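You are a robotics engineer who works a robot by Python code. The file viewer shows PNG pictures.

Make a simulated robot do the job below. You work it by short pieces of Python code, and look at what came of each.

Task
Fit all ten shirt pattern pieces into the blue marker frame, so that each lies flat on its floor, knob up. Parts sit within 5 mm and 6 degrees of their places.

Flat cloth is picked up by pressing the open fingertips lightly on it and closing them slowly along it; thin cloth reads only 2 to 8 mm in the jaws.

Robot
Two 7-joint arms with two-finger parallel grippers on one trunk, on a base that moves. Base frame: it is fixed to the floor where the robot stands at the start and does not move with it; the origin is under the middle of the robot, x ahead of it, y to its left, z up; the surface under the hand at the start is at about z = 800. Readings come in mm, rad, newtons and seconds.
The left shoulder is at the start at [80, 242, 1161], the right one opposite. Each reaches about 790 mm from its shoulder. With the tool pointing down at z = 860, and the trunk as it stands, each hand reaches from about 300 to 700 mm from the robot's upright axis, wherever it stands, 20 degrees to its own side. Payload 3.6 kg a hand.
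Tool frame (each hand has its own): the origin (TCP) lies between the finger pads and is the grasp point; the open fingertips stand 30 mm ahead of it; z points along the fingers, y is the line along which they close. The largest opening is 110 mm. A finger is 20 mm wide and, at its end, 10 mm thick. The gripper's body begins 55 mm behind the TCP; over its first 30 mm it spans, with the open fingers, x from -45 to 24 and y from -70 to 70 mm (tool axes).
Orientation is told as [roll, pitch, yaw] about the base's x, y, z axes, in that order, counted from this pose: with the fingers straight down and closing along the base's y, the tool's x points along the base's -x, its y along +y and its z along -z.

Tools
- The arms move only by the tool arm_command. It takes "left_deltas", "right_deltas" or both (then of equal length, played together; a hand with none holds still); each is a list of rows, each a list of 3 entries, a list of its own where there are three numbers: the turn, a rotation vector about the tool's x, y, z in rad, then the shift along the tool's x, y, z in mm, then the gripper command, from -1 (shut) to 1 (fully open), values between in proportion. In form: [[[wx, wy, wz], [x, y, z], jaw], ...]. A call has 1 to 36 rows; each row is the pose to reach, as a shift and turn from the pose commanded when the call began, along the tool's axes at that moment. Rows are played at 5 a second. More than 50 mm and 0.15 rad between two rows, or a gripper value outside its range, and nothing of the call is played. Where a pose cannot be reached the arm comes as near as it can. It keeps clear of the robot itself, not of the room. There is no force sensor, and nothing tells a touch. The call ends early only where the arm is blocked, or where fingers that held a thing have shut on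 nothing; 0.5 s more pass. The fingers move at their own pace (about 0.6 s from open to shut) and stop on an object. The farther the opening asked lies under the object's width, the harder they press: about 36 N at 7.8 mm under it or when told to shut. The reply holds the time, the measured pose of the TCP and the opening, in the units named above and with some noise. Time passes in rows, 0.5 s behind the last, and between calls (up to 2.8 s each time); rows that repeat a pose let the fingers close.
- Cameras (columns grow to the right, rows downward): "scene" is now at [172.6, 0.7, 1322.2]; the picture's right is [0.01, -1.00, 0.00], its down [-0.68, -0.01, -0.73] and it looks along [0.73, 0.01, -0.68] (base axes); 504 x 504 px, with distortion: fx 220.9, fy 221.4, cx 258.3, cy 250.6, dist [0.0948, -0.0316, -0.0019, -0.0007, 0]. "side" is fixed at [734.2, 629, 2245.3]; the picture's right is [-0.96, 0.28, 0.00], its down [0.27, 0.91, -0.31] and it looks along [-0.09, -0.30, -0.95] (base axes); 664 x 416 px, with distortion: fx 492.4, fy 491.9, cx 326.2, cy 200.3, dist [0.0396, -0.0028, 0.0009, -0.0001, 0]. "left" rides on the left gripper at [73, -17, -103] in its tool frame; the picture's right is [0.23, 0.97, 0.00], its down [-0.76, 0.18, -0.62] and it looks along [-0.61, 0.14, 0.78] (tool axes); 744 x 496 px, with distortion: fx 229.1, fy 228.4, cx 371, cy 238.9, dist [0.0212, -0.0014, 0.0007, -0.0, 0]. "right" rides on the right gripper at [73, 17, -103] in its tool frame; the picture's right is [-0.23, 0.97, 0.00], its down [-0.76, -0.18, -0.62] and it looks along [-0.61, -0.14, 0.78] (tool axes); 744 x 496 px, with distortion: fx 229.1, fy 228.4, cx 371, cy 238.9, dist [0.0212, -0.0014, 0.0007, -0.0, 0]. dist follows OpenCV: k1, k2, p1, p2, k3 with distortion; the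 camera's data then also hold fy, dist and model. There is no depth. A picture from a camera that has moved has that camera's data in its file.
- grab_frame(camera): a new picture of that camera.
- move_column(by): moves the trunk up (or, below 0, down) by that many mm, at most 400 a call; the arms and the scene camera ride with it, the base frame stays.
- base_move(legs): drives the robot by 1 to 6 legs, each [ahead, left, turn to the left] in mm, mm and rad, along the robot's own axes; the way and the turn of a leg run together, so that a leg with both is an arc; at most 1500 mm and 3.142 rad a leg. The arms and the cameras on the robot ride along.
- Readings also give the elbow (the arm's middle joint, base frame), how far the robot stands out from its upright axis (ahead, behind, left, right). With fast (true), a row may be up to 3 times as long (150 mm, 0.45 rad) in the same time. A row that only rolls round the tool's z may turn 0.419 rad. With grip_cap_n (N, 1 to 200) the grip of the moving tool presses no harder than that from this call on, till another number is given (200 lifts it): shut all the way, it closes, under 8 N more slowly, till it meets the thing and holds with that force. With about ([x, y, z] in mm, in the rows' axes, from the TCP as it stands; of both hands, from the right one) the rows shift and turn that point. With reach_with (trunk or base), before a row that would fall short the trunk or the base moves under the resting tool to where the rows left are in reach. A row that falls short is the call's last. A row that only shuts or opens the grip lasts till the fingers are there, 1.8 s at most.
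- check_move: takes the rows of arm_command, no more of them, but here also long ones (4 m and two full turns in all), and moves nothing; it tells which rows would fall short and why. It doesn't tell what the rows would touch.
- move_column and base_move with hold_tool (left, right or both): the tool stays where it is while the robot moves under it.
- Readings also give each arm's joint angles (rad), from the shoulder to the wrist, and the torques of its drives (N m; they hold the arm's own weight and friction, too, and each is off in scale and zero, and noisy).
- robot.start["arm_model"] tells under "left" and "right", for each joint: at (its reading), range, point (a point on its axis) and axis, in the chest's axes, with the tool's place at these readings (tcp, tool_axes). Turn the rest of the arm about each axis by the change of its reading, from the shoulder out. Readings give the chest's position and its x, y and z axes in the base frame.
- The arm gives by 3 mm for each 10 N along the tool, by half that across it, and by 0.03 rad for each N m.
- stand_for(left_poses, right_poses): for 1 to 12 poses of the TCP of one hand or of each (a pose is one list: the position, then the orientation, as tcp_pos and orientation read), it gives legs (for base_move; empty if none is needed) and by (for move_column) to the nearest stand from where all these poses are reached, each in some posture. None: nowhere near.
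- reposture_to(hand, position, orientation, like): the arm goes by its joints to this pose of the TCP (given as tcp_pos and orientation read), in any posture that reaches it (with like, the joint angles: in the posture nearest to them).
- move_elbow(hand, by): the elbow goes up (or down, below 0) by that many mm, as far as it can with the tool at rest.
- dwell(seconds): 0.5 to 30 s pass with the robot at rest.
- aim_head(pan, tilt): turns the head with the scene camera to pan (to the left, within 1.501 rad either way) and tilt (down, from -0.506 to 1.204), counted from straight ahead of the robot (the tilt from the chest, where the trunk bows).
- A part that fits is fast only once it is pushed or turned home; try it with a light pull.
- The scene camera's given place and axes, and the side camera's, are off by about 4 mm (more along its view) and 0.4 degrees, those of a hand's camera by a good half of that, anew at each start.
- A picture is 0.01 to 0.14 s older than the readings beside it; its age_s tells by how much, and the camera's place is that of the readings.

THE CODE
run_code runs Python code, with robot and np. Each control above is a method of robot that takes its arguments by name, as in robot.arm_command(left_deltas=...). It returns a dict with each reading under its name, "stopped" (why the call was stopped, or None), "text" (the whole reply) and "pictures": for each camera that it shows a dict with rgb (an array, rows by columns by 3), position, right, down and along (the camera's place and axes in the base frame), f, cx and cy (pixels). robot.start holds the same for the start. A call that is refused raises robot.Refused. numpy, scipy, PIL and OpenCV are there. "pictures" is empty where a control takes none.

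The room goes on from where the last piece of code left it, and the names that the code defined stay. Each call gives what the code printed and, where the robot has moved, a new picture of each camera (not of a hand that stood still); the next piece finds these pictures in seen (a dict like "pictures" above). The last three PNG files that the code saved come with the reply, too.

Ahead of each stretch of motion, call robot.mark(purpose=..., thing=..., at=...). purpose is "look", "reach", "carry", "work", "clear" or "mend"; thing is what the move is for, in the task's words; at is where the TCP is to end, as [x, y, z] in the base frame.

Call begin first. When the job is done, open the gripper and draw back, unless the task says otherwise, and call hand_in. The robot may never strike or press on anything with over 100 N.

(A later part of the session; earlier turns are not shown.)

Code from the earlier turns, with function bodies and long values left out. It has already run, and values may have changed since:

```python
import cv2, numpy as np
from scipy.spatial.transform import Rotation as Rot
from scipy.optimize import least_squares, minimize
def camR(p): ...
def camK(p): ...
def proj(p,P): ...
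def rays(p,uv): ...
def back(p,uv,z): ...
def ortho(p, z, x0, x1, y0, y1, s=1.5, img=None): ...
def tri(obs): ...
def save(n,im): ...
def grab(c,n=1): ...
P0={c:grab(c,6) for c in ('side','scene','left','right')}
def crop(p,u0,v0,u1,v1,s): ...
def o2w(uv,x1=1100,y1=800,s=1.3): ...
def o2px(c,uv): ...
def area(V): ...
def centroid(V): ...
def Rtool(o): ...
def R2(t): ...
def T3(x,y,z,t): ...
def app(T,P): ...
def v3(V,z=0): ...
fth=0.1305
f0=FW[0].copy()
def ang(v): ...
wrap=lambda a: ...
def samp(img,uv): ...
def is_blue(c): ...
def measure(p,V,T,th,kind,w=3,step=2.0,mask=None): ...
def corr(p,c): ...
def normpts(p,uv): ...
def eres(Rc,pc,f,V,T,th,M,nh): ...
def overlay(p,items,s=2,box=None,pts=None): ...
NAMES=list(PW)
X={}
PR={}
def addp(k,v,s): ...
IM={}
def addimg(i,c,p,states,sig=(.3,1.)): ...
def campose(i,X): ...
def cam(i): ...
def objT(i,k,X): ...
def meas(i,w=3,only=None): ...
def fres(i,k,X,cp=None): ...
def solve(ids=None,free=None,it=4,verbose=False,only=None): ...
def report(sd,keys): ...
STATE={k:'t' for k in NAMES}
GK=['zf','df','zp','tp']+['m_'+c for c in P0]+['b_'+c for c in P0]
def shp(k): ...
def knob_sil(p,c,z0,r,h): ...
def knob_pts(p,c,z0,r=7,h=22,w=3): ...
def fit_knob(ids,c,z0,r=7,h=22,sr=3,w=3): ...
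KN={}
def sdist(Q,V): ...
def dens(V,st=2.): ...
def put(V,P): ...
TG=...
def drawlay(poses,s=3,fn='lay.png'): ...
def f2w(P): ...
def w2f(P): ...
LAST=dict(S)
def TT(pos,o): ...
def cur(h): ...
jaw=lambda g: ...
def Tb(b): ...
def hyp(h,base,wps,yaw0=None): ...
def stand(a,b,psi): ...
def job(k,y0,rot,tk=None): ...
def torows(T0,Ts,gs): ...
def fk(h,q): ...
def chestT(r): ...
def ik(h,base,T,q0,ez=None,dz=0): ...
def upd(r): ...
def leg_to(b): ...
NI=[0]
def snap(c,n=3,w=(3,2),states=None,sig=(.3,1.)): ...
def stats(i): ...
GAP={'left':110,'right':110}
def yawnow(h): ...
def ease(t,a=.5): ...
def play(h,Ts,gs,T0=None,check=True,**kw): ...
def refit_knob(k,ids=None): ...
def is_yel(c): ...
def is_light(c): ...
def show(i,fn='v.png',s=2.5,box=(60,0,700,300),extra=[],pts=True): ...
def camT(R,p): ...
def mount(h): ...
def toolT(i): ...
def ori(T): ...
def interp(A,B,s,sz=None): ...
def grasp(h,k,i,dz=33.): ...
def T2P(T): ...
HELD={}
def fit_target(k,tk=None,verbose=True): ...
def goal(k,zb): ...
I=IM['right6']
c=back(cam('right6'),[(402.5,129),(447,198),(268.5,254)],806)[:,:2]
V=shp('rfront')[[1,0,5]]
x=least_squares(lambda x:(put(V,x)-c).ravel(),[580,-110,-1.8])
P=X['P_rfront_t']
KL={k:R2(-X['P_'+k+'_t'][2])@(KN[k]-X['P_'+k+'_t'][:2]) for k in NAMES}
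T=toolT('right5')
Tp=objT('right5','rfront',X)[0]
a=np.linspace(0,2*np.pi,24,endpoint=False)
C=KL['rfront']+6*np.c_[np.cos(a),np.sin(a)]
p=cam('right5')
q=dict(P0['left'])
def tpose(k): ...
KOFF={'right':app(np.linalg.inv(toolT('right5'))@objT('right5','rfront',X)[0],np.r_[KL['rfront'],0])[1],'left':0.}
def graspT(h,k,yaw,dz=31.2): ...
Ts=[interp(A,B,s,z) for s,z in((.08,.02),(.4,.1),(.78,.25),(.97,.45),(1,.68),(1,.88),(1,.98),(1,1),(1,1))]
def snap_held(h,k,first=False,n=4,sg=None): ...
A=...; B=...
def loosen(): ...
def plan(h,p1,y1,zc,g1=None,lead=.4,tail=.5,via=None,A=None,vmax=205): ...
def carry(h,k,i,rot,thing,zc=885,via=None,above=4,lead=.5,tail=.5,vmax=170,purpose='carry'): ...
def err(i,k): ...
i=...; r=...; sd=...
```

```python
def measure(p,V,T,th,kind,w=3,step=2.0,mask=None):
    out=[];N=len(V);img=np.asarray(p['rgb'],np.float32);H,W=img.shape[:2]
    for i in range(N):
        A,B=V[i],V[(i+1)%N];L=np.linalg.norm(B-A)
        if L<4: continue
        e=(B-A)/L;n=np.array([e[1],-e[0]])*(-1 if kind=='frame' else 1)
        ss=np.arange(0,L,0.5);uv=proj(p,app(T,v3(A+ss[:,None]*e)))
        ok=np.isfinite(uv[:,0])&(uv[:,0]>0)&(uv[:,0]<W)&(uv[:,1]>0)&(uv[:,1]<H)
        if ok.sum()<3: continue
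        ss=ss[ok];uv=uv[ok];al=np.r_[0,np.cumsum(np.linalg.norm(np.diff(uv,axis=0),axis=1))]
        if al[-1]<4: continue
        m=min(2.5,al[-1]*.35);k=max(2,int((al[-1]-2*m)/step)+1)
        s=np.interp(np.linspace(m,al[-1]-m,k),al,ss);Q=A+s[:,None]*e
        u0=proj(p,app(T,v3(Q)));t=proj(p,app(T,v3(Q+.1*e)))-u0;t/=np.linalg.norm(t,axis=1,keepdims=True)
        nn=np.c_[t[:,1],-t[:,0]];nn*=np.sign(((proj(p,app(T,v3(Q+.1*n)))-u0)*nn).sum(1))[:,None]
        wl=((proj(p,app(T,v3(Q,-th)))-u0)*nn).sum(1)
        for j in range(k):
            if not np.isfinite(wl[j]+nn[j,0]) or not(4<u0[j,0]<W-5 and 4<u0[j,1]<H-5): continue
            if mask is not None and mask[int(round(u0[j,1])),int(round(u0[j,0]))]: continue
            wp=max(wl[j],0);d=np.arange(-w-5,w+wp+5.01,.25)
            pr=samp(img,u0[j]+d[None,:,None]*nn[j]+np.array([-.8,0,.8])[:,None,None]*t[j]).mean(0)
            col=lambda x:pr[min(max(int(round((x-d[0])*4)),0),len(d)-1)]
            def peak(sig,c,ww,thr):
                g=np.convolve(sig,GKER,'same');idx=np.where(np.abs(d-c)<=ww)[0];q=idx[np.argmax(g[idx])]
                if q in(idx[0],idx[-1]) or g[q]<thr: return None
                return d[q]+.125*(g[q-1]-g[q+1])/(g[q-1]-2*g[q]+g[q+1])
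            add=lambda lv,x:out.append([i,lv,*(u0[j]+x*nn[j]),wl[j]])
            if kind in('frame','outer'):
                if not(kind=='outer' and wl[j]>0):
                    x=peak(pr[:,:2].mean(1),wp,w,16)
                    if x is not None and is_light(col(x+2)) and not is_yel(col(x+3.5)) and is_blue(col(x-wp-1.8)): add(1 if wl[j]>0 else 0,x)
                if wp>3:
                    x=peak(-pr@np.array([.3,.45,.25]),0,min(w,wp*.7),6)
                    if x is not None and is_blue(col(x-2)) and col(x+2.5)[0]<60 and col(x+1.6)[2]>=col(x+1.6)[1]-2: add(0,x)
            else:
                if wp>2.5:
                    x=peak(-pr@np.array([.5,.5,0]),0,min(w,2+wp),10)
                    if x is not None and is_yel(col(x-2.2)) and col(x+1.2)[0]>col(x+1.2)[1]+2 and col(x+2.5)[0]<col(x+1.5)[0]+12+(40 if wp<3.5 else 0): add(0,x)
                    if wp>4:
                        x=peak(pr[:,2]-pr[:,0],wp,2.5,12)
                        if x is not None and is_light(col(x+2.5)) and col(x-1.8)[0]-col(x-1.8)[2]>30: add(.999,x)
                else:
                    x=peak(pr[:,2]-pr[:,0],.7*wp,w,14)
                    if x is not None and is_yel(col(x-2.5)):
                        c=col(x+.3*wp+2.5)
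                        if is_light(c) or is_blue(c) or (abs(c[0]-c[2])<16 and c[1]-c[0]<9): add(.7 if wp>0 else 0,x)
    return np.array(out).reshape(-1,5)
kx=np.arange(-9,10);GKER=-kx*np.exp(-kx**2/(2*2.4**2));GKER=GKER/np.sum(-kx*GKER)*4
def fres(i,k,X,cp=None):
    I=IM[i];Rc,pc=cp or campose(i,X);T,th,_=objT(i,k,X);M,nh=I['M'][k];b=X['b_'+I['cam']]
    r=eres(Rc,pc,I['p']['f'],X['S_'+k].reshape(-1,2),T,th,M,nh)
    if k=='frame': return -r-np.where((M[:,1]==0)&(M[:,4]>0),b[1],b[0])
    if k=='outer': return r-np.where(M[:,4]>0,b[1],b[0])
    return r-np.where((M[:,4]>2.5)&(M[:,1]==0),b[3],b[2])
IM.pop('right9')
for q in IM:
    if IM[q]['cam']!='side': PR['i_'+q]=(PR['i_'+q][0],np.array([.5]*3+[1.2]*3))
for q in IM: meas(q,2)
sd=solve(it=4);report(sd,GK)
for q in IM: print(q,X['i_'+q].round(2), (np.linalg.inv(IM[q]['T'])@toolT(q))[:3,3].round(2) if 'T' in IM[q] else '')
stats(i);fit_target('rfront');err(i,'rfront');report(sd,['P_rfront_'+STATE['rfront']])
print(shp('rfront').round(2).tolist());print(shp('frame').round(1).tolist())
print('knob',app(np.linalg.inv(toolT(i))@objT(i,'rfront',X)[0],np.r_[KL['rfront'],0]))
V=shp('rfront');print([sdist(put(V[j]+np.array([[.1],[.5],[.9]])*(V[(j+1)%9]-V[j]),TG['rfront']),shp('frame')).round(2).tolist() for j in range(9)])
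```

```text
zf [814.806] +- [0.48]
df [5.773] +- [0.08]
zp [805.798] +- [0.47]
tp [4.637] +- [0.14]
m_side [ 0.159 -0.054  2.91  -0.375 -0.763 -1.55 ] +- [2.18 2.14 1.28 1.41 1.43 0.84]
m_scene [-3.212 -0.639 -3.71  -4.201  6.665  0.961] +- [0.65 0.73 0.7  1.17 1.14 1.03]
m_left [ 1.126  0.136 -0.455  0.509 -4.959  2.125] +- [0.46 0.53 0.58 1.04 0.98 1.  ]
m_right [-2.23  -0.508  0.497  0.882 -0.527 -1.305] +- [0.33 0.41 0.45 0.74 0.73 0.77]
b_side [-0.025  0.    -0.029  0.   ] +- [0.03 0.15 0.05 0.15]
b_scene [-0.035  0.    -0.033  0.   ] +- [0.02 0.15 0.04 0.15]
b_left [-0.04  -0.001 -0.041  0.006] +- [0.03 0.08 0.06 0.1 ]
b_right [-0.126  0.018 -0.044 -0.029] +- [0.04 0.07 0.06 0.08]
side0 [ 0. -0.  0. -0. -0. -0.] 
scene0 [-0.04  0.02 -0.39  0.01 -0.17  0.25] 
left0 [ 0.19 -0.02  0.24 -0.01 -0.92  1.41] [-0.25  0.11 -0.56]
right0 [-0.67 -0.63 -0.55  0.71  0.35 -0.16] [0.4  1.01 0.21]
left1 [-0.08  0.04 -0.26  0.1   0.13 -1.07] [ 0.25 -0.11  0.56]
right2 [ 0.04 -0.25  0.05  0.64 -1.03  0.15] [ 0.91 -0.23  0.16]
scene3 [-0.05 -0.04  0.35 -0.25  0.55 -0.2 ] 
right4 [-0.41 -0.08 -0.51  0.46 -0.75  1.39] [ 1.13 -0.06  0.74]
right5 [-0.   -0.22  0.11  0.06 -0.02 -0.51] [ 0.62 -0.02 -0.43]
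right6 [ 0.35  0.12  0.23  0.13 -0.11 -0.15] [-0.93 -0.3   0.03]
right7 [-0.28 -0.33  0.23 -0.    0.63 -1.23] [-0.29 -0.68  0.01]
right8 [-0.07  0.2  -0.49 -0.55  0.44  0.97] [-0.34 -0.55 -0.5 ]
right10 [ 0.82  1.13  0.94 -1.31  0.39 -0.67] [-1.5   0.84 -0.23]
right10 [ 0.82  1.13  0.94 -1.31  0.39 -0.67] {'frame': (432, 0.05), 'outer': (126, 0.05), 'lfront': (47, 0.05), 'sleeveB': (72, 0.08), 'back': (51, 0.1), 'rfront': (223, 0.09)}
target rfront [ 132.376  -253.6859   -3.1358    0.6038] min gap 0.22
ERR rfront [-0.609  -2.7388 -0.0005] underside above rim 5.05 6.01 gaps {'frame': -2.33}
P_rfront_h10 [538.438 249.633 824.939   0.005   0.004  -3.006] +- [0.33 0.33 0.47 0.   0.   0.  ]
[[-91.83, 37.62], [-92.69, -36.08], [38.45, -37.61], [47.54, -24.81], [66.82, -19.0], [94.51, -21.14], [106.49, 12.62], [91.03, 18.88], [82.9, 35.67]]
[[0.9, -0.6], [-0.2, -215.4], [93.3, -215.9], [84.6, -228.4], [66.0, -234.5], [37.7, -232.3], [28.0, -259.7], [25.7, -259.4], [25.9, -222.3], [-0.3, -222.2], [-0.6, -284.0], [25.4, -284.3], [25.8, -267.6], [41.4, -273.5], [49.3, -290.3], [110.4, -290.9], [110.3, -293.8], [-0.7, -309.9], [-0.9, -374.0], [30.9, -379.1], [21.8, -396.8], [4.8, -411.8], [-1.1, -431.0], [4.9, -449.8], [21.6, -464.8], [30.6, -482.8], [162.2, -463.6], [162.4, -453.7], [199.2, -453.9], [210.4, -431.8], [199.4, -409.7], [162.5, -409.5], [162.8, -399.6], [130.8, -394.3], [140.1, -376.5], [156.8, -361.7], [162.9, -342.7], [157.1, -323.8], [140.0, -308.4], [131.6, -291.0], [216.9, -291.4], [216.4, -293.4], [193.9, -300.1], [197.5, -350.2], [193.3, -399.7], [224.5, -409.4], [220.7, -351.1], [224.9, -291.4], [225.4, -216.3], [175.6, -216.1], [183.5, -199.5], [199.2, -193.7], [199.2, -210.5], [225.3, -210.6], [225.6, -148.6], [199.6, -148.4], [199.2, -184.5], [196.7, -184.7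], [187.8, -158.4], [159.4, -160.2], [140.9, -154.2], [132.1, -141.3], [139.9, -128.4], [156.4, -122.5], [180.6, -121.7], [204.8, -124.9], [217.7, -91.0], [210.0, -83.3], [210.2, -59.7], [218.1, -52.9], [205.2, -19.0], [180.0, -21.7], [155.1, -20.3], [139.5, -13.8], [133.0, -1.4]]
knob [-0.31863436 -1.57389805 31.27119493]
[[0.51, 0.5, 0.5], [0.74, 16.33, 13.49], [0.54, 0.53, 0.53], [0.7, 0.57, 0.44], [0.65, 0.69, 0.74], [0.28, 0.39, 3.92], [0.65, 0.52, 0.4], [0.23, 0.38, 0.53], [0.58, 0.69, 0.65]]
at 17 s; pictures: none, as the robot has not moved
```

```python
PR['tp']=(np.array([5.]),np.array([.03]));X['tp'][0]=5.
def adjust(h,k,i,above,ss=((.6,.3),(1,.8),(1,1)),tilt=.7,off=(0,0,0)):
    A=toolT(i);Tp=objT(i,k,X)[0];P=f2w(TG[k]+np.array(off));G=T3(P[0],P[1],X['zf'][0]+above+X['tp'][0],P[2])
    e=T2P(Tp);G[:3,:3]=Rot.from_euler('xyz',[e[3]*(1-tilt),e[4]*(1-tilt),P[2]]).as_matrix()
    B=G@np.linalg.inv(Tp)@A
    return play(h,[interp(A,B,a,b) for a,b in ss],[0]*len(ss),A)
def sync(h,k,i): HELD[h]=np.linalg.inv(camT(*campose(i,X)))@objT(i,k,X)[0]
sync('right','rfront',i)
r=adjust('right','rfront',i,1.2)
i=snap_held('right','rfront',sg=[.5,.5,.2,.003,.003,.01]);e=err(i,'rfront')
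```

```text
right 3 rows -> [541.9, 252.4, 852.0] [0.002, -0.001, -1.875] gap 13.0 aim [542.5 251.3 852.3] q [1.487, -0.223, -1.705, 1.401, -2.344, 1.752, -0.393] elbow [468.2, -21.6, 1083.1]
{"right joints allow a turn about the tool's z of": [3.665, -2.793]}
right11 [ 0.78  0.51  0.8  -1.03  0.66  1.18] {'frame': (438, 0.06), 'outer': (125, 0.06), 'lfront': (82, 0.1), 'sleeveB': (120, 0.18), 'back': (53, 0.16), 'rfront': (221, 0.1)}
piece in tool [  0.2987  -3.8375 -31.1604   0.0014   0.002   -1.1295] knob [-0.49 -1.48 31.15] world [538.7362 251.8403 821.2445   0.0034   0.0041  -3.005 ]
ERR rfront [-0.0264 -0.5893  0.0003] underside above rim 0.98 1.94 gaps {'frame': -0.2}
at 17 s; pictures: scene, right, side
```

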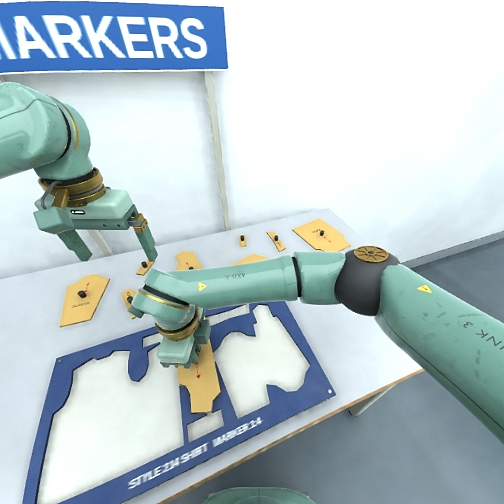

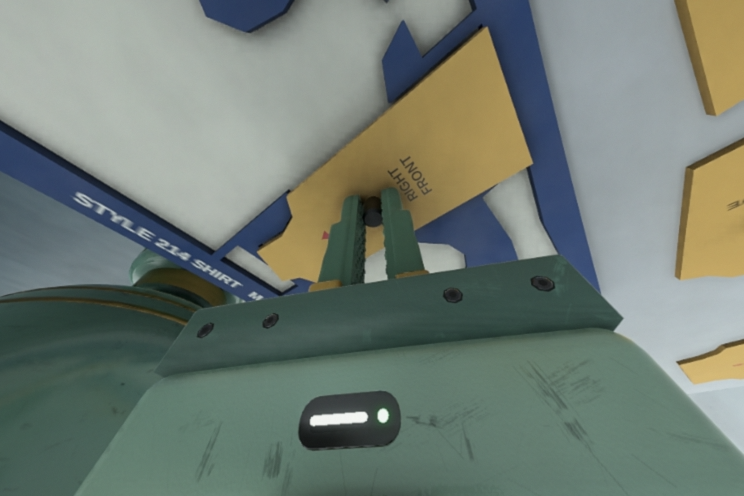

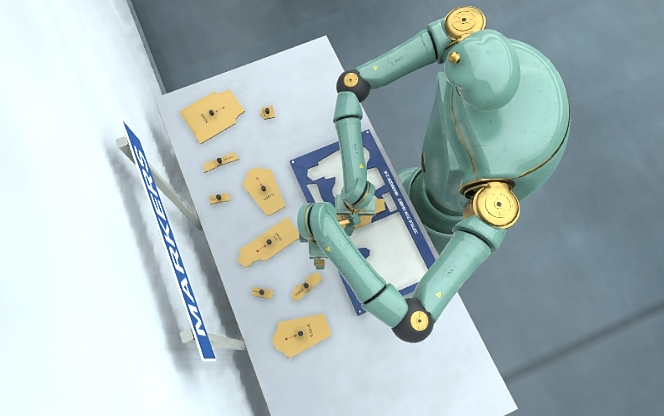

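```python
r=adjust('right','rfront',i,-5.8,ss=((1,.08),(1,.4),(1,.8),(1,1)),tilt=0)
i=snap_held('right','rfront',sg=[.7,.7,.5,.02,.02,.01]);e=err(i,'rfront');show(i,pts=False);print(r['right_joint torques'])
```

```text
right 4 rows -> [542.0, 255.4, 845.2] [0.0, -0.003, -1.875] gap 13.0 aim [542.4 251.6 845.2] q [1.473, -0.23, -1.716, 1.384, -2.349, 1.738, -0.393] elbow [469.7, -21.6, 1080.9]
{"right joints allow a turn about the tool's z of": [3.665, -2.793]}
right12 [ 0.95  0.94  0.6  -1.14  1.27  1.72] {'frame': (451, 0.06), 'outer': (120, 0.06), 'lfront': (79, 0.13), 'sleeveB': (107, 0.18), 'back': (49, 0.17), 'rfront': (225, 0.18)}
piece in tool [  0.7298  -3.5447 -30.5708   0.0012  -0.0007  -1.13  ] knob [-0.92 -1.19 30.57] world [538.7975 253.0668 814.5457   0.0041   0.0006  -3.0059]
ERR rfront [ 0.194   0.6188 -0.0006] underside above rim -5.44 -5.05 gaps {'frame': -0.14}
[12.08, -3.47, 6.27, 0.93, 0.0, -0.2, -0.04]
at 18 s; pictures: scene, right, side, v.png
```

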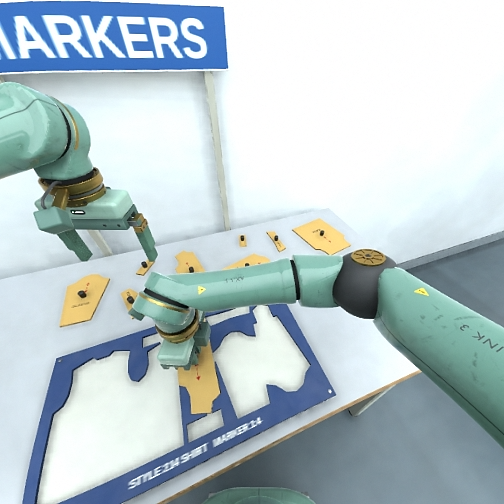

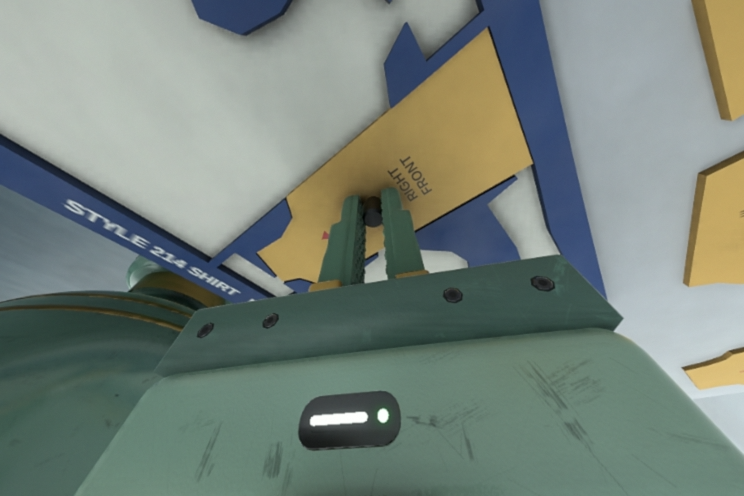

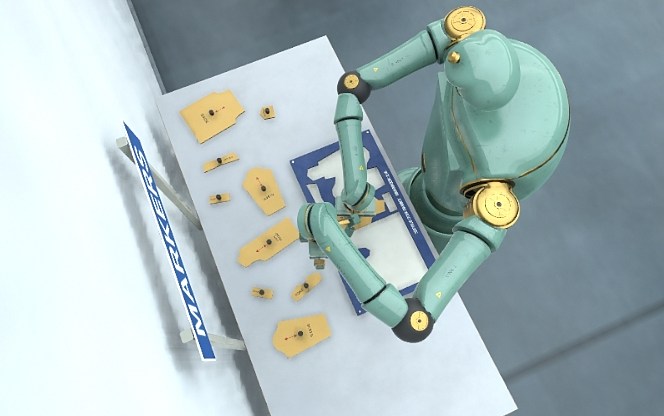

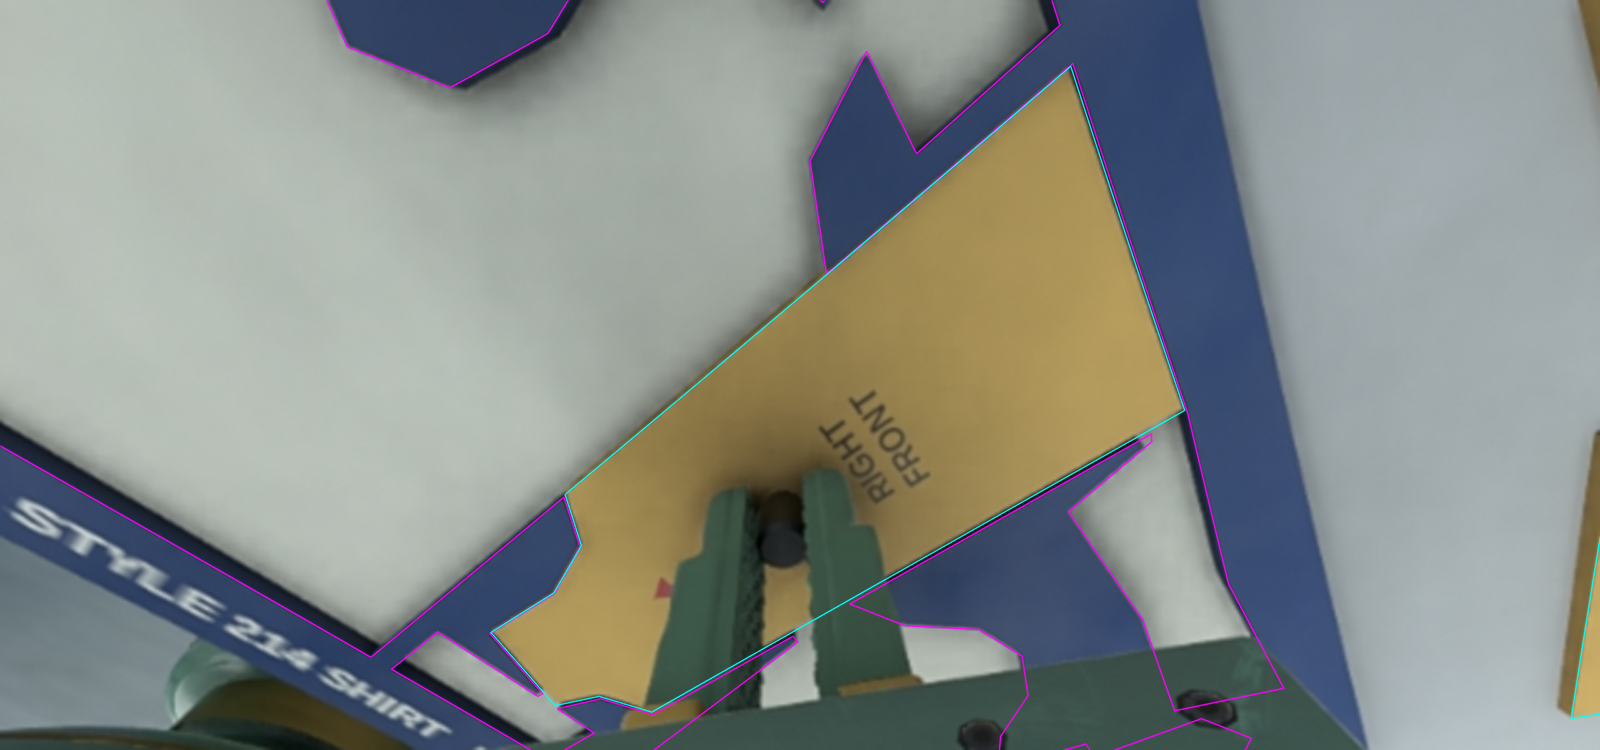

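```python
def release_go(h,k,i,thing,p1,y1,zc=885,g1=34,via=None,off=(0,0,0),nxt=None,center=True):
    A=toolT(i);Tp=objT(i,k,X)[0];P=f2w(TG[k]+np.array(off));e=T2P(Tp)
    if not center: P=e[[0,1,5]]
    B=T3(P[0],P[1],-.2,P[2])@np.linalg.inv(T3(e[0],e[1],0,e[5]))@A
    robot.mark(purpose='clear',thing=thing,at=(B[:3,3]+[0,0,35]).tolist())
    r=play(h,[B,B],[0,28],A,check=False)
    STATE[k]='f';addp('P_'+k+'_f',P,[1.5,1.5,.03])
    if nxt: robot.mark(purpose='reach',thing=nxt,at=[float(p1[0]),float(p1[1]),837.])
    else: robot.mark(purpose='clear',thing=thing,at=[float(a) for a in p1])
    Ts,gs=plan(h,p1,np.radians(y1),zc,g1,.35,.1,via,B)
    return play(h,Ts,gs,B)
def hover(h,k,y): return graspT(h,k,np.radians(y),66)[:3,3]
def look(h,k):
    i=snap(h,sig=(.5,1.2));solve([i],lambda q:q=='i_'+i or q.endswith('_f'),3);meas(i,2);loosen();sd=solve(it=2);stats(i)
    refit_knob(k);P=tpose(k);KL[k]=R2(-P[2])@(KN[k]-P[:2]);print(k,shp(k).round(2).tolist(),'knob',KL[k],centroid(shp(k)));fit_target(k)
    for o in NAMES:
        if STATE[o]=='f': print('placed',o,(w2f(tpose(o))-TG[o]).round(4))
    return i
refit_knob('pocket')
r=release_go('right','rfront',i,'right front pattern piece',hover('right','pocket',-103),-103,off=(0,-.2,0),nxt='pocket pattern piece')
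i=look('right','pocket');show(i)
```

```text
knob pocket [ 702.97 -167.76    6.27   17.45] 7 0.22
right 2 rows -> [542.9, 252.7, 844.2] [0.0, -0.001, -1.875] gap 27.7 aim [542.3 251.9 844.9] q [1.471, -0.227, -1.716, 1.386, -2.347, 1.737, -0.394] elbow [470.2, -22.6, 1080.1]
{"right joints allow a turn about the tool's z of": [3.665, -2.793]}
right 17 rows -> [705.8, -166.2, 869.4] [-0.007, 0.005, -1.8] gap 34.1 aim [ 704.4 -168.1  871.8] q [1.621, 0.422, -1.721, 0.942, -2.014, 1.614, -1.541] elbow [427.7, -220.6, 1122.4]
{"right joints allow a turn about the tool's z of": [4.712, -1.396]}
right13 [ 0.53  0.55  0.44 -0.56 -0.02  0.14] {'back': (210, 0.05), 'pocket': (58, 0.06)}
knob pocket [ 703.12 -167.14    6.38   17.31] 8 0.25
pocket [[-19.0, 23.41], [-19.93, -19.3], [16.38, -20.09], [27.26, 0.9], [17.13, 22.63]] knob [1.32790483 1.41190742] [1.3824749  1.57998993]
target pocket [ 182.5758 -433.0665    0.0177    0.7577] min gap 0.58
placed rfront [-0.  -0.2  0. ]
at 23 s; pictures: scene, right, side, v.png
```

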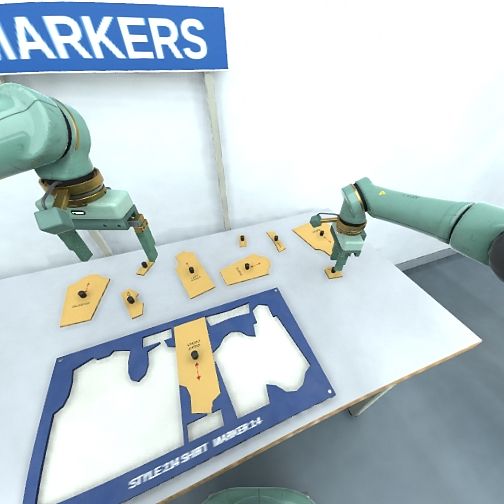

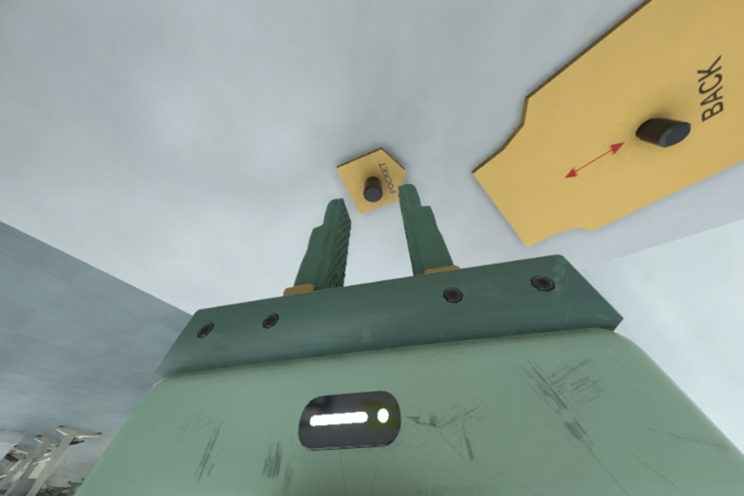

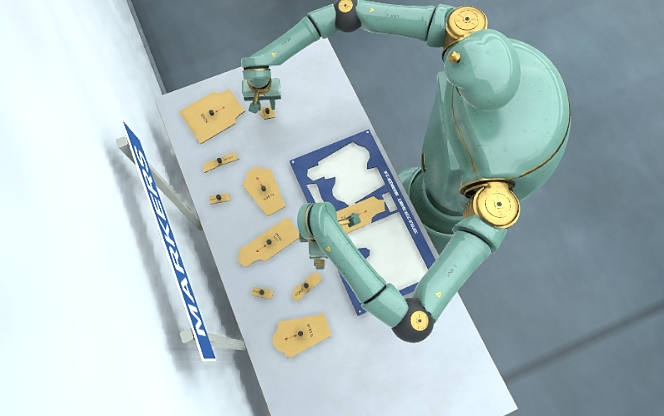

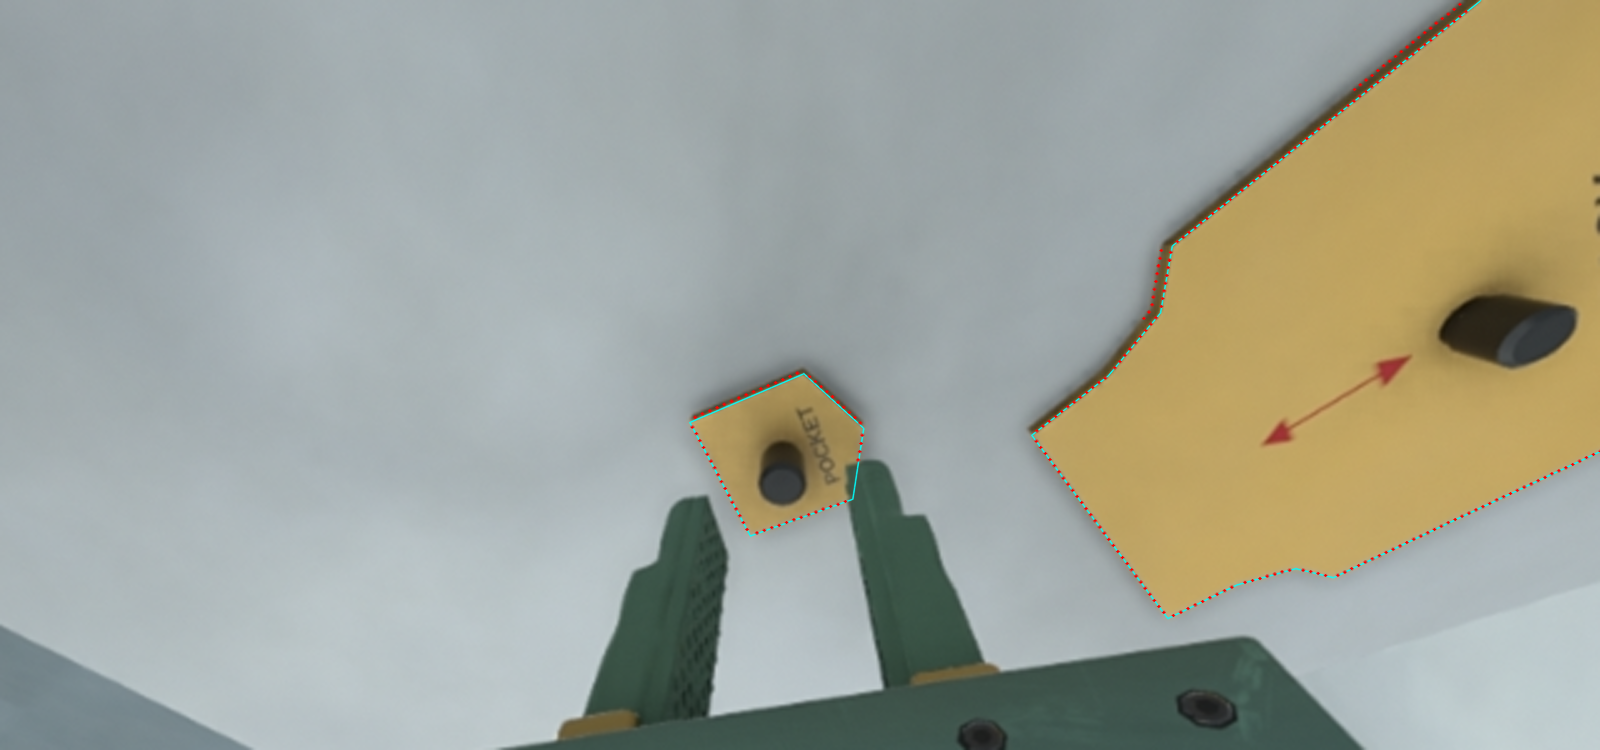

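```python
def measure(p,V,T,th,kind,w=3,step=2.0,mask=None):
    out=[];N=len(V);img=np.asarray(p['rgb'],np.float32);H,W=img.shape[:2];sunk=810<T[2,3]<818
    for i in range(N):
        A,B=V[i],V[(i+1)%N];L=np.linalg.norm(B-A)
        if L<4: continue
        e=(B-A)/L;n=np.array([e[1],-e[0]])*(-1 if kind=='frame' else 1)
        ss=np.arange(0,L,0.5);uv=proj(p,app(T,v3(A+ss[:,None]*e)))
        ok=np.isfinite(uv[:,0])&(uv[:,0]>0)&(uv[:,0]<W)&(uv[:,1]>0)&(uv[:,1]<H)
        if ok.sum()<3: continue
        ss=ss[ok];uv=uv[ok];al=np.r_[0,np.cumsum(np.linalg.norm(np.diff(uv,axis=0),axis=1))]
        if al[-1]<4: continue
        m=min(2.5,al[-1]*.35);k=max(2,int((al[-1]-2*m)/step)+1)
        s=np.interp(np.linspace(m,al[-1]-m,k),al,ss);Q=A+s[:,None]*e
        u0=proj(p,app(T,v3(Q)));t=proj(p,app(T,v3(Q+.1*e)))-u0;t/=np.linalg.norm(t,axis=1,keepdims=True)
        nn=np.c_[t[:,1],-t[:,0]];nn*=np.sign(((proj(p,app(T,v3(Q+.1*n)))-u0)*nn).sum(1))[:,None]
        wl=((proj(p,app(T,v3(Q,-th)))-u0)*nn).sum(1)
        for j in range(k):
            if not np.isfinite(wl[j]+nn[j,0]) or not(4<u0[j,0]<W-5 and 4<u0[j,1]<H-5): continue
            wp=max(wl[j],0);d=np.arange(-w-5,w+wp+5.01,.25)
            pr=samp(img,u0[j]+d[None,:,None]*nn[j]+np.array([-.8,0,.8])[:,None,None]*t[j]).mean(0)
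            col=lambda x:pr[min(max(int(round((x-d[0])*4)),0),len(d)-1)]
            def peak(sig,c,ww,thr):
                g=np.convolve(sig,GKER,'same');idx=np.where(np.abs(d-c)<=ww)[0];q=idx[np.argmax(g[idx])]
                if q in(idx[0],idx[-1]) or g[q]<thr: return None
                return d[q]+.125*(g[q-1]-g[q+1])/(g[q-1]-2*g[q]+g[q+1])
            add=lambda lv,x:out.append([i,lv,*(u0[j]+x*nn[j]),wl[j]])
            if kind in('frame','outer'):
                if not(kind=='outer' and wl[j]>0):
                    x=peak(pr[:,:2].mean(1),wp,w,16)
                    if x is not None and is_light(col(x+2)) and not is_yel(col(x+3.5)) and is_blue(col(x-wp-1.8)): add(1 if wl[j]>0 else 0,x)
                if wp>3:
                    x=peak(-pr@np.array([.3,.45,.25]),0,min(w,wp*.7),6)
                    if x is not None and is_blue(col(x-2)) and col(x+2.5)[0]<60 and col(x+1.6)[2]>=col(x+1.6)[1]-2: add(0,x)
            else:
                grey=lambda c:is_light(c) or (abs(c[0]-c[2])<16 and c[1]-c[0]<9 and c[0]>45)
                if wp>2.5:
                    x=peak(-pr@np.array([.5,.5,0]),0,min(w,2+wp),10)
                    if x is not None and is_yel(col(x-2.2)) and col(x+1.2)[0]>col(x+1.2)[1]+2 and col(x+2.5)[0]<col(x+1.5)[0]+12+(40 if wp<3.5 and not sunk else 0): add(0,x)
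                if wp>0.2:
                    x=peak(pr[:,2]-.46*pr[:,0],wp,w,10)
                    if x is not None and is_yel(col(x-wp-2)) and col(x-1.8)[0]-col(x-1.8)[2]>20 and (grey(col(x+2.5)) or (not sunk and is_blue(col(x+2.5)))): add(.999,x)
                else:
                    x=peak(pr[:,2]-pr[:,0],0,w,14)
                    if x is not None and is_yel(col(x-2.5)):
                        c=col(x+2.5)
                        if is_light(c): add(0,x)
                        elif is_blue(c) or (abs(c[0]-c[2])<16 and c[1]-c[0]<9) or is_blue(col(x+4.5)):
                            x=peak(-pr[:,0],x,1.5,14)
                            if x is not None: add(0,x)
    return np.array(out).reshape(-1,5)
IM['right12']['M'].pop('rfront');IM['right12']['states'].pop('rfront')
for q in IM: meas(q,2)
PR['tp']=(np.array([5.]),np.array([.5]));sd=solve(it=3);report(sd,GK)
PR['tp']=(np.array([5.]),np.array([.03]));sd=solve(it=2)
def grasp(h,k,i,dz=31.7):
    A=toolT(i);B=graspT(h,k,ori(A)[2],dz);B[:3,:3]=interp(A,B,.6)[:3,:3]
    Ts=[interp(A,B,min(1,s*2),s) for s in(.15,.5,.85,1,1)]
    r=play(h,Ts,[GAP[h],32,28,26,0],A)
    assert 9<r[h+'_finger_gap']<16
    i=snap_held(h,k,True);return i
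i=grasp('right','pocket',i);fit_target('pocket')
r=carry('right','pocket',i,10,'pocket pattern piece',868,tail=.3,above=3)
if not r['stopped']:
    i=snap_held('right','pocket',sg=[1,1,.2,.003,.003,.02]);err(i,'pocket');loosen();sd=solve(it=2);sync('right','pocket',i);fit_target('pocket');err(i,'pocket');show(i)
```

```text
zf [815.008] +- [0.42]
df [5.809] +- [0.07]
zp [805.989] +- [0.42]
tp [4.933] +- [0.08]
m_side [ 0.702 -0.532  2.89  -0.786 -1.283 -1.589] +- [2.12 2.13 1.19 1.4  1.39 0.76]
m_scene [-3.347 -0.622 -3.514 -3.528  6.276  0.621] +- [0.62 0.69 0.65 1.15 1.11 1.  ]
m_left [ 1.112  0.289 -0.408  0.077 -4.415  1.885] +- [0.44 0.5  0.54 1.   0.95 0.96]
m_right [-1.511 -0.275  0.695  0.422  0.13  -1.237] +- [0.26 0.34 0.39 0.59 0.62 0.64]
b_side [-0.017  0.     0.039  0.   ] +- [0.03 0.15 0.04 0.15]
b_scene [-0.029  0.     0.023  0.   ] +- [0.02 0.15 0.04 0.15]
b_left [-0.03   0.029 -0.005  0.016] +- [0.03 0.08 0.05 0.08]
b_right [-0.122  0.039 -0.049  0.074] +- [0.03 0.06 0.05 0.08]
right 5 rows -> [706.1, -165.9, 837.8] [-0.001, 0.004, -1.8] gap 12.3 aim [ 704.6 -167.5  837.7] q [1.56, 0.393, -1.716, 0.881, -2.016, 1.548, -1.541] elbow [432.4, -208.1, 1104.4]
{"right joints allow a turn about the tool's z of": [4.712, -1.396]}
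right14 [-0.34 -0.28 -0.31  0.11  0.3  -0.15] {'back': (264, 0.05), 'pocket': (65, 0.06)}
piece in tool [  2.5435  -1.4739 -32.0701  -0.0035  -0.0009   1.7663] knob [-0.9  -0.45 32.07] world [ 703.5651 -168.7876  806.0972   -0.0002   -0.       -0.0331]
target pocket [ 182.5673 -433.2291    0.0183    0.6998] min gap 0.58
right 16 rows -> [613.3, 81.8, 853.2] [0.002, 0.001, -1.616] gap 12.4 aim [613.4  83.3 855.1] q [1.571, 0.195, -1.726, 1.503, -2.222, 1.642, -0.922] elbow [456.6, -155.0, 1106.7]
{"right joints allow a turn about the tool's z of": [4.189, -2.094]}
right15 [-1.06  0.15  0.73  0.89 -0.51  0.44] {'frame': (467, 0.14), 'outer': (100, 0.11), 'sleeveB': (196, 0.08), 'collar': (88, 0.09), 'back': (110, 0.11), 'pocket': (41, 0.06)}
piece in tool [  2.3009  -1.3158 -31.4247  -0.0046  -0.0007   1.769 ] knob [-0.66 -0.29 31.43] world [611.032   79.4534 822.9675  -0.0048  -0.0052   0.1503]
ERR pocket [-0.9692 -1.3751  0.0015] underside above rim 2.77 3.16 gaps {'frame': -0.73}
target pocket [ 182.6227 -433.1756    0.0178    0.661 ] min gap 0.57
ERR pocket [-1.0733 -1.4637  0.0009] underside above rim 2.74 3.14 gaps {'frame': -0.84}
at 28 s; pictures: scene, right, side, v.png
```

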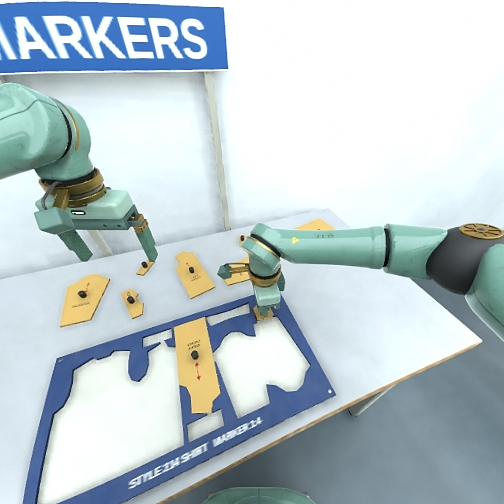

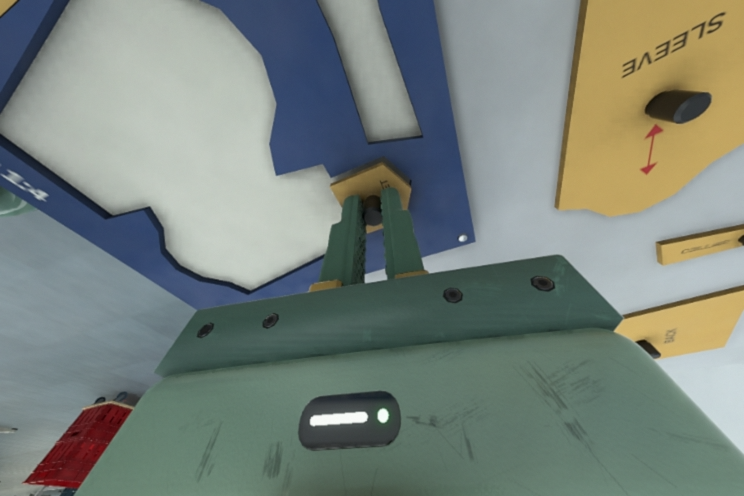

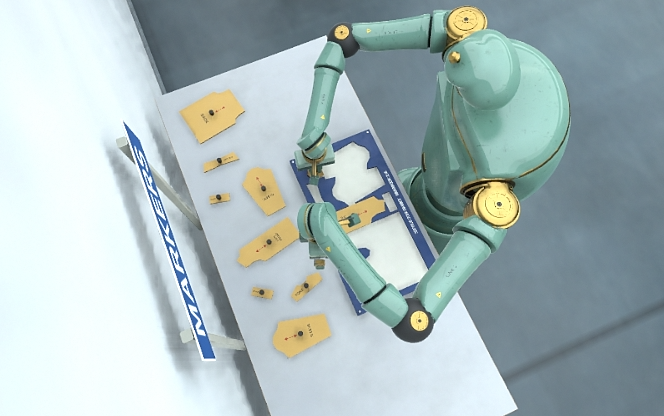

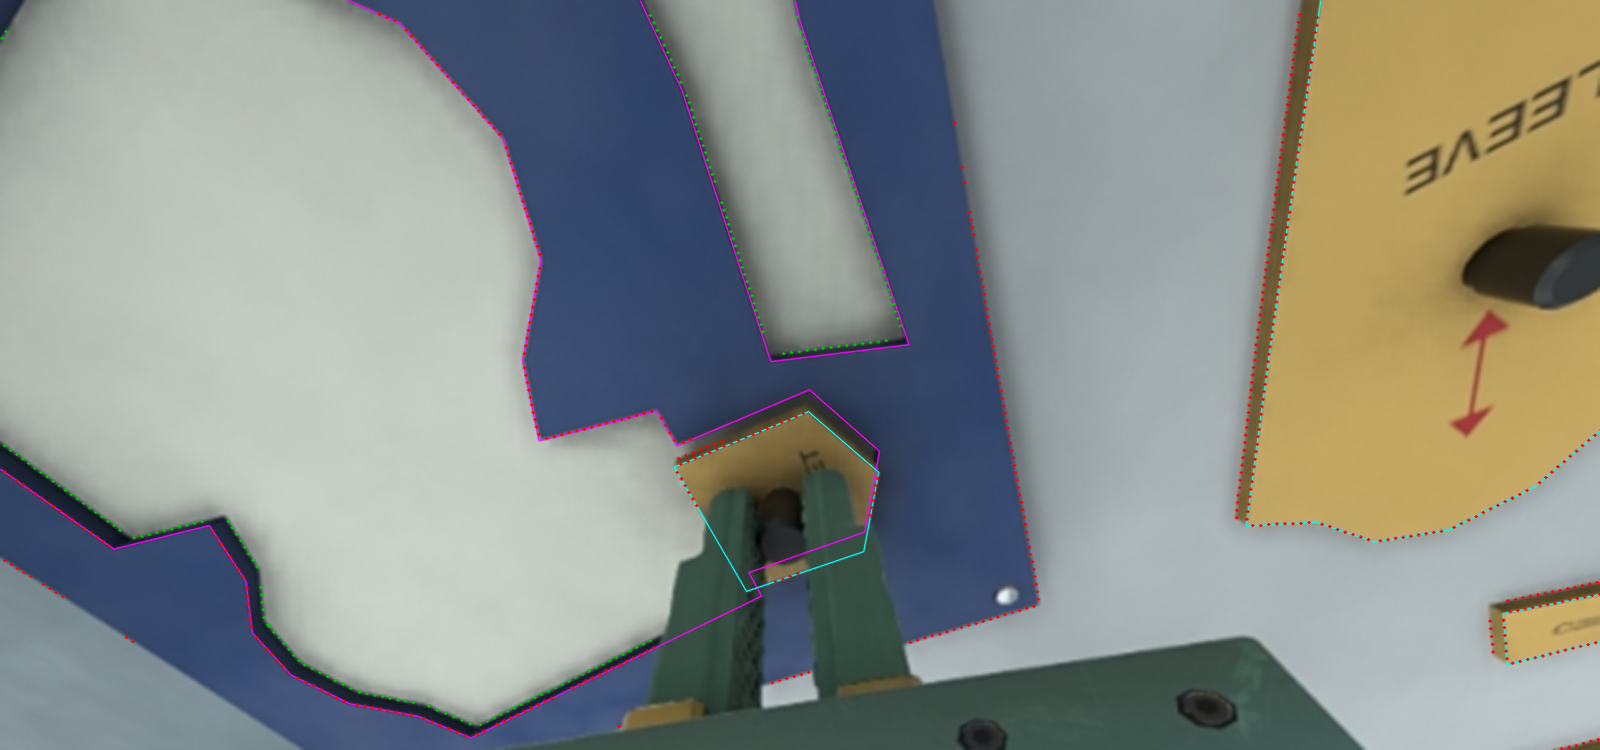

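```python
HB={}
def P2T(P):
    T=np.eye(4);T[:3,:3]=Rot.from_euler('xyz',P[3:]).as_matrix();T[:3,3]=P[:3];return T
def objT(i,k,X):
    if k in('frame','outer'): return T3(*f0,X['zf'][0],fth),X['df'][0],['zf','df']
    s=IM[i]['states'][k];key='P_'+k+'_'+s;P=X[key]
    if s[0]=='t': return T3(P[0],P[1],X['zp'][0],P[2]),X['tp'][0],[key,'zp','tp']
    if s[0]=='f': return T3(P[0],P[1],X['zf'][0]-X['df'][0]+X['tp'][0],P[2]),X['tp'][0],[key,'zf','df','tp']
    if s[0]=='c': return camT(*campose(i,X))@HB[key]@P2T(P),X['tp'][0],[key,'tp']
    return P2T(P),X['tp'][0],[key,'tp']
def snap_held(h,k,first=False,n=4,sg=(.7,.7,.12,.003,.003,.02),quiet=False):
    if first: P=tpose(k)
    i=snap(h,n,(4,2),{o:s for o,s in STATE.items() if o!=k},(.6,1.3));STATE[k]='c'+str(NI[0]);IM[i]['states'][k]=STATE[k];key='P_'+k+'_'+STATE[k]
    if first: HB[key]=np.linalg.inv(camT(*campose(i,X)))@T3(P[0],P[1],X['zp'][0]+.05,P[2]);sg=[2,2,.15,.003,.003,.05]
    else: HB[key]=HELD[h].copy()
    addp(key,np.zeros(6),sg)
    for w in(5,3,2):
        meas(i,w,[k])
        if k in IM[i]['M']: solve([i],lambda q:q==key,3,only=[k])
    sync(h,k,i);Hn=HELD[h]
    if first: FC[h].append(app(Hn,np.r_[KL[k],0]))
    if not quiet: stats(i)
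    print('shift in hand',X[key].round(3),'knob in tool',app(mount(h)@Hn,np.r_[KL[k],0]).round(2))
    return i
def heldcam(i,k): return np.linalg.inv(camT(*campose(i,X)))@objT(i,k,X)[0]
FC={'left':[],'right':[app(heldcam('right14','pocket'),np.r_[centroid(shp('pocket')),0]),app(heldcam('right7','rfront'),np.r_[centroid(shp('rfront')),0])]}
def graspT(h,k,yaw,dz=31.7):
    ko=app(mount(h),np.mean(FC[h],0))[1] if FC[h] else 0
    return TT([*KN[k],X['zp'][0]+dz],yaw)@T3(0,-ko,0,0)
print([app(mount('right'),f) for f in FC['right']])
IM.pop('right15');sync('right','pocket','right14')
i=snap_held('right','pocket');err(i,'pocket')
r=adjust('right','pocket',i,0.8,tilt=0,off=(.2,0,0))
i=snap_held('right','pocket');e=err(i,'pocket')
```

```text
[array([-0.57399879, -0.48856969, 31.93038445]), array([-1.04306816, -0.43257074, 31.33154833])]
right16 [-0.82  0.16  0.71  0.67 -0.35  0.16] {'frame': (465, 0.06), 'outer': (108, 0.08), 'sleeveB': (196, 0.06), 'collar': (88, 0.07), 'back': (111, 0.08), 'pocket': (41, 0.08)}
shift in hand [ 0.142 -0.006  0.022 -0.     0.     0.004] knob in tool [-0.84 -0.5  31.91]
ERR pocket [-1.1524 -1.6481  0.0022] underside above rim 2.3 2.68 gaps {'frame': -1.05}
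right 3 rows -> [614.0, 82.2, 853.3] [0.002, 0.001, -1.616] gap 12.4 aim [613.6  83.4 852.7] q [1.567, 0.192, -1.726, 1.496, -2.222, 1.639, -0.923] elbow [456.5, -153.5, 1103.8]
{"right joints allow a turn about the tool's z of": [4.189, -2.094]}
right17 [ 0.57 -0.33  1.51  0.44  0.66 -0.33] {'frame': (470, 0.07), 'outer': (105, 0.08), 'sleeveB': (198, 0.07), 'collar': (89, 0.06), 'back': (110, 0.07), 'pocket': (40, 0.06)}
shift in hand [ 0.021  0.019  0.021 -0.     0.    -0.   ] knob in tool [-0.8  -0.54 31.94]
ERR pocket [-0.398  -0.8095  0.0018] underside above rim 0.5 0.89 gaps {'frame': -0.2}
at 29 s; pictures: scene, side
```

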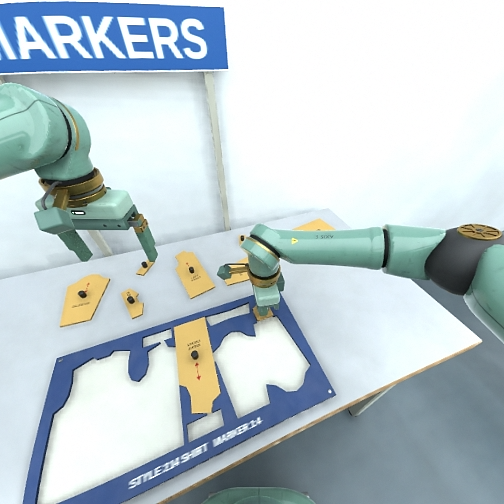

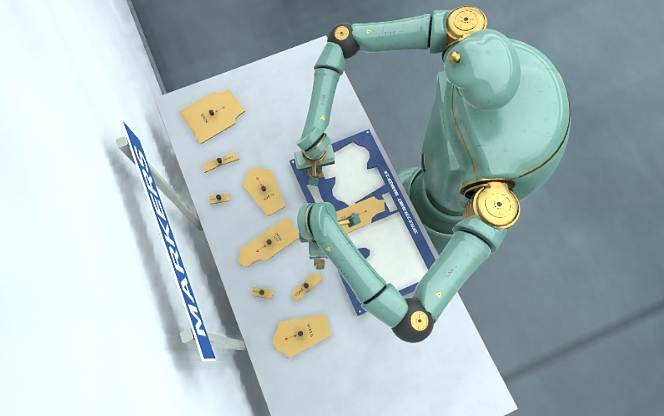

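```python
def insert(h,k,i,e,gain=.8,off=(0,0,0),tilt=0):
    off=np.array(off,float);r=adjust(h,k,i,-5.9,ss=((1,.03),(1,.35),(1,.8),(1,1)),tilt=tilt,off=off+(e-off)*(1-gain))
    i=snap_held(h,k,sg=[.7,.7,.5,.03,.03,.01]);e=err(i,k);print(r[h+'_joint torques']);save('v.png',crop(IM[i]['p'],170,20,580,300,3.5));return i,e
i,e=insert('right','pocket',i,e,off=(.1,0,0))
```

```text
right 4 rows -> [613.8, 84.6, 845.8] [0.002, 0.001, -1.616] gap 12.4 aim [613.4  83.2 846. ] q [1.541, 0.185, -1.712, 1.478, -2.251, 1.648, -0.934] elbow [455.7, -150.7, 1096.7]
{"right joints allow a turn about the tool's z of": [4.189, -2.094]}
right18 [ 0.76 -0.24  0.54  1.21 -0.21 -0.5 ] {'frame': (449, 0.06), 'outer': (116, 0.07), 'sleeveB': (200, 0.06), 'collar': (80, 0.06), 'back': (110, 0.08), 'pocket': (16, 0.06)}
shift in hand [-0.092 -0.04   0.005 -0.002  0.001 -0.   ] knob in tool [-0.91 -0.61 31.92]
ERR pocket [0.5616 0.2665 0.001 ] underside above rim -6.01 -5.55 gaps {'frame': -0.03}
[15.58, -0.44, 6.29, 0.26, -0.12, -0.08, -0.02]
at 30 s; pictures: scene, right, side, v.png
```

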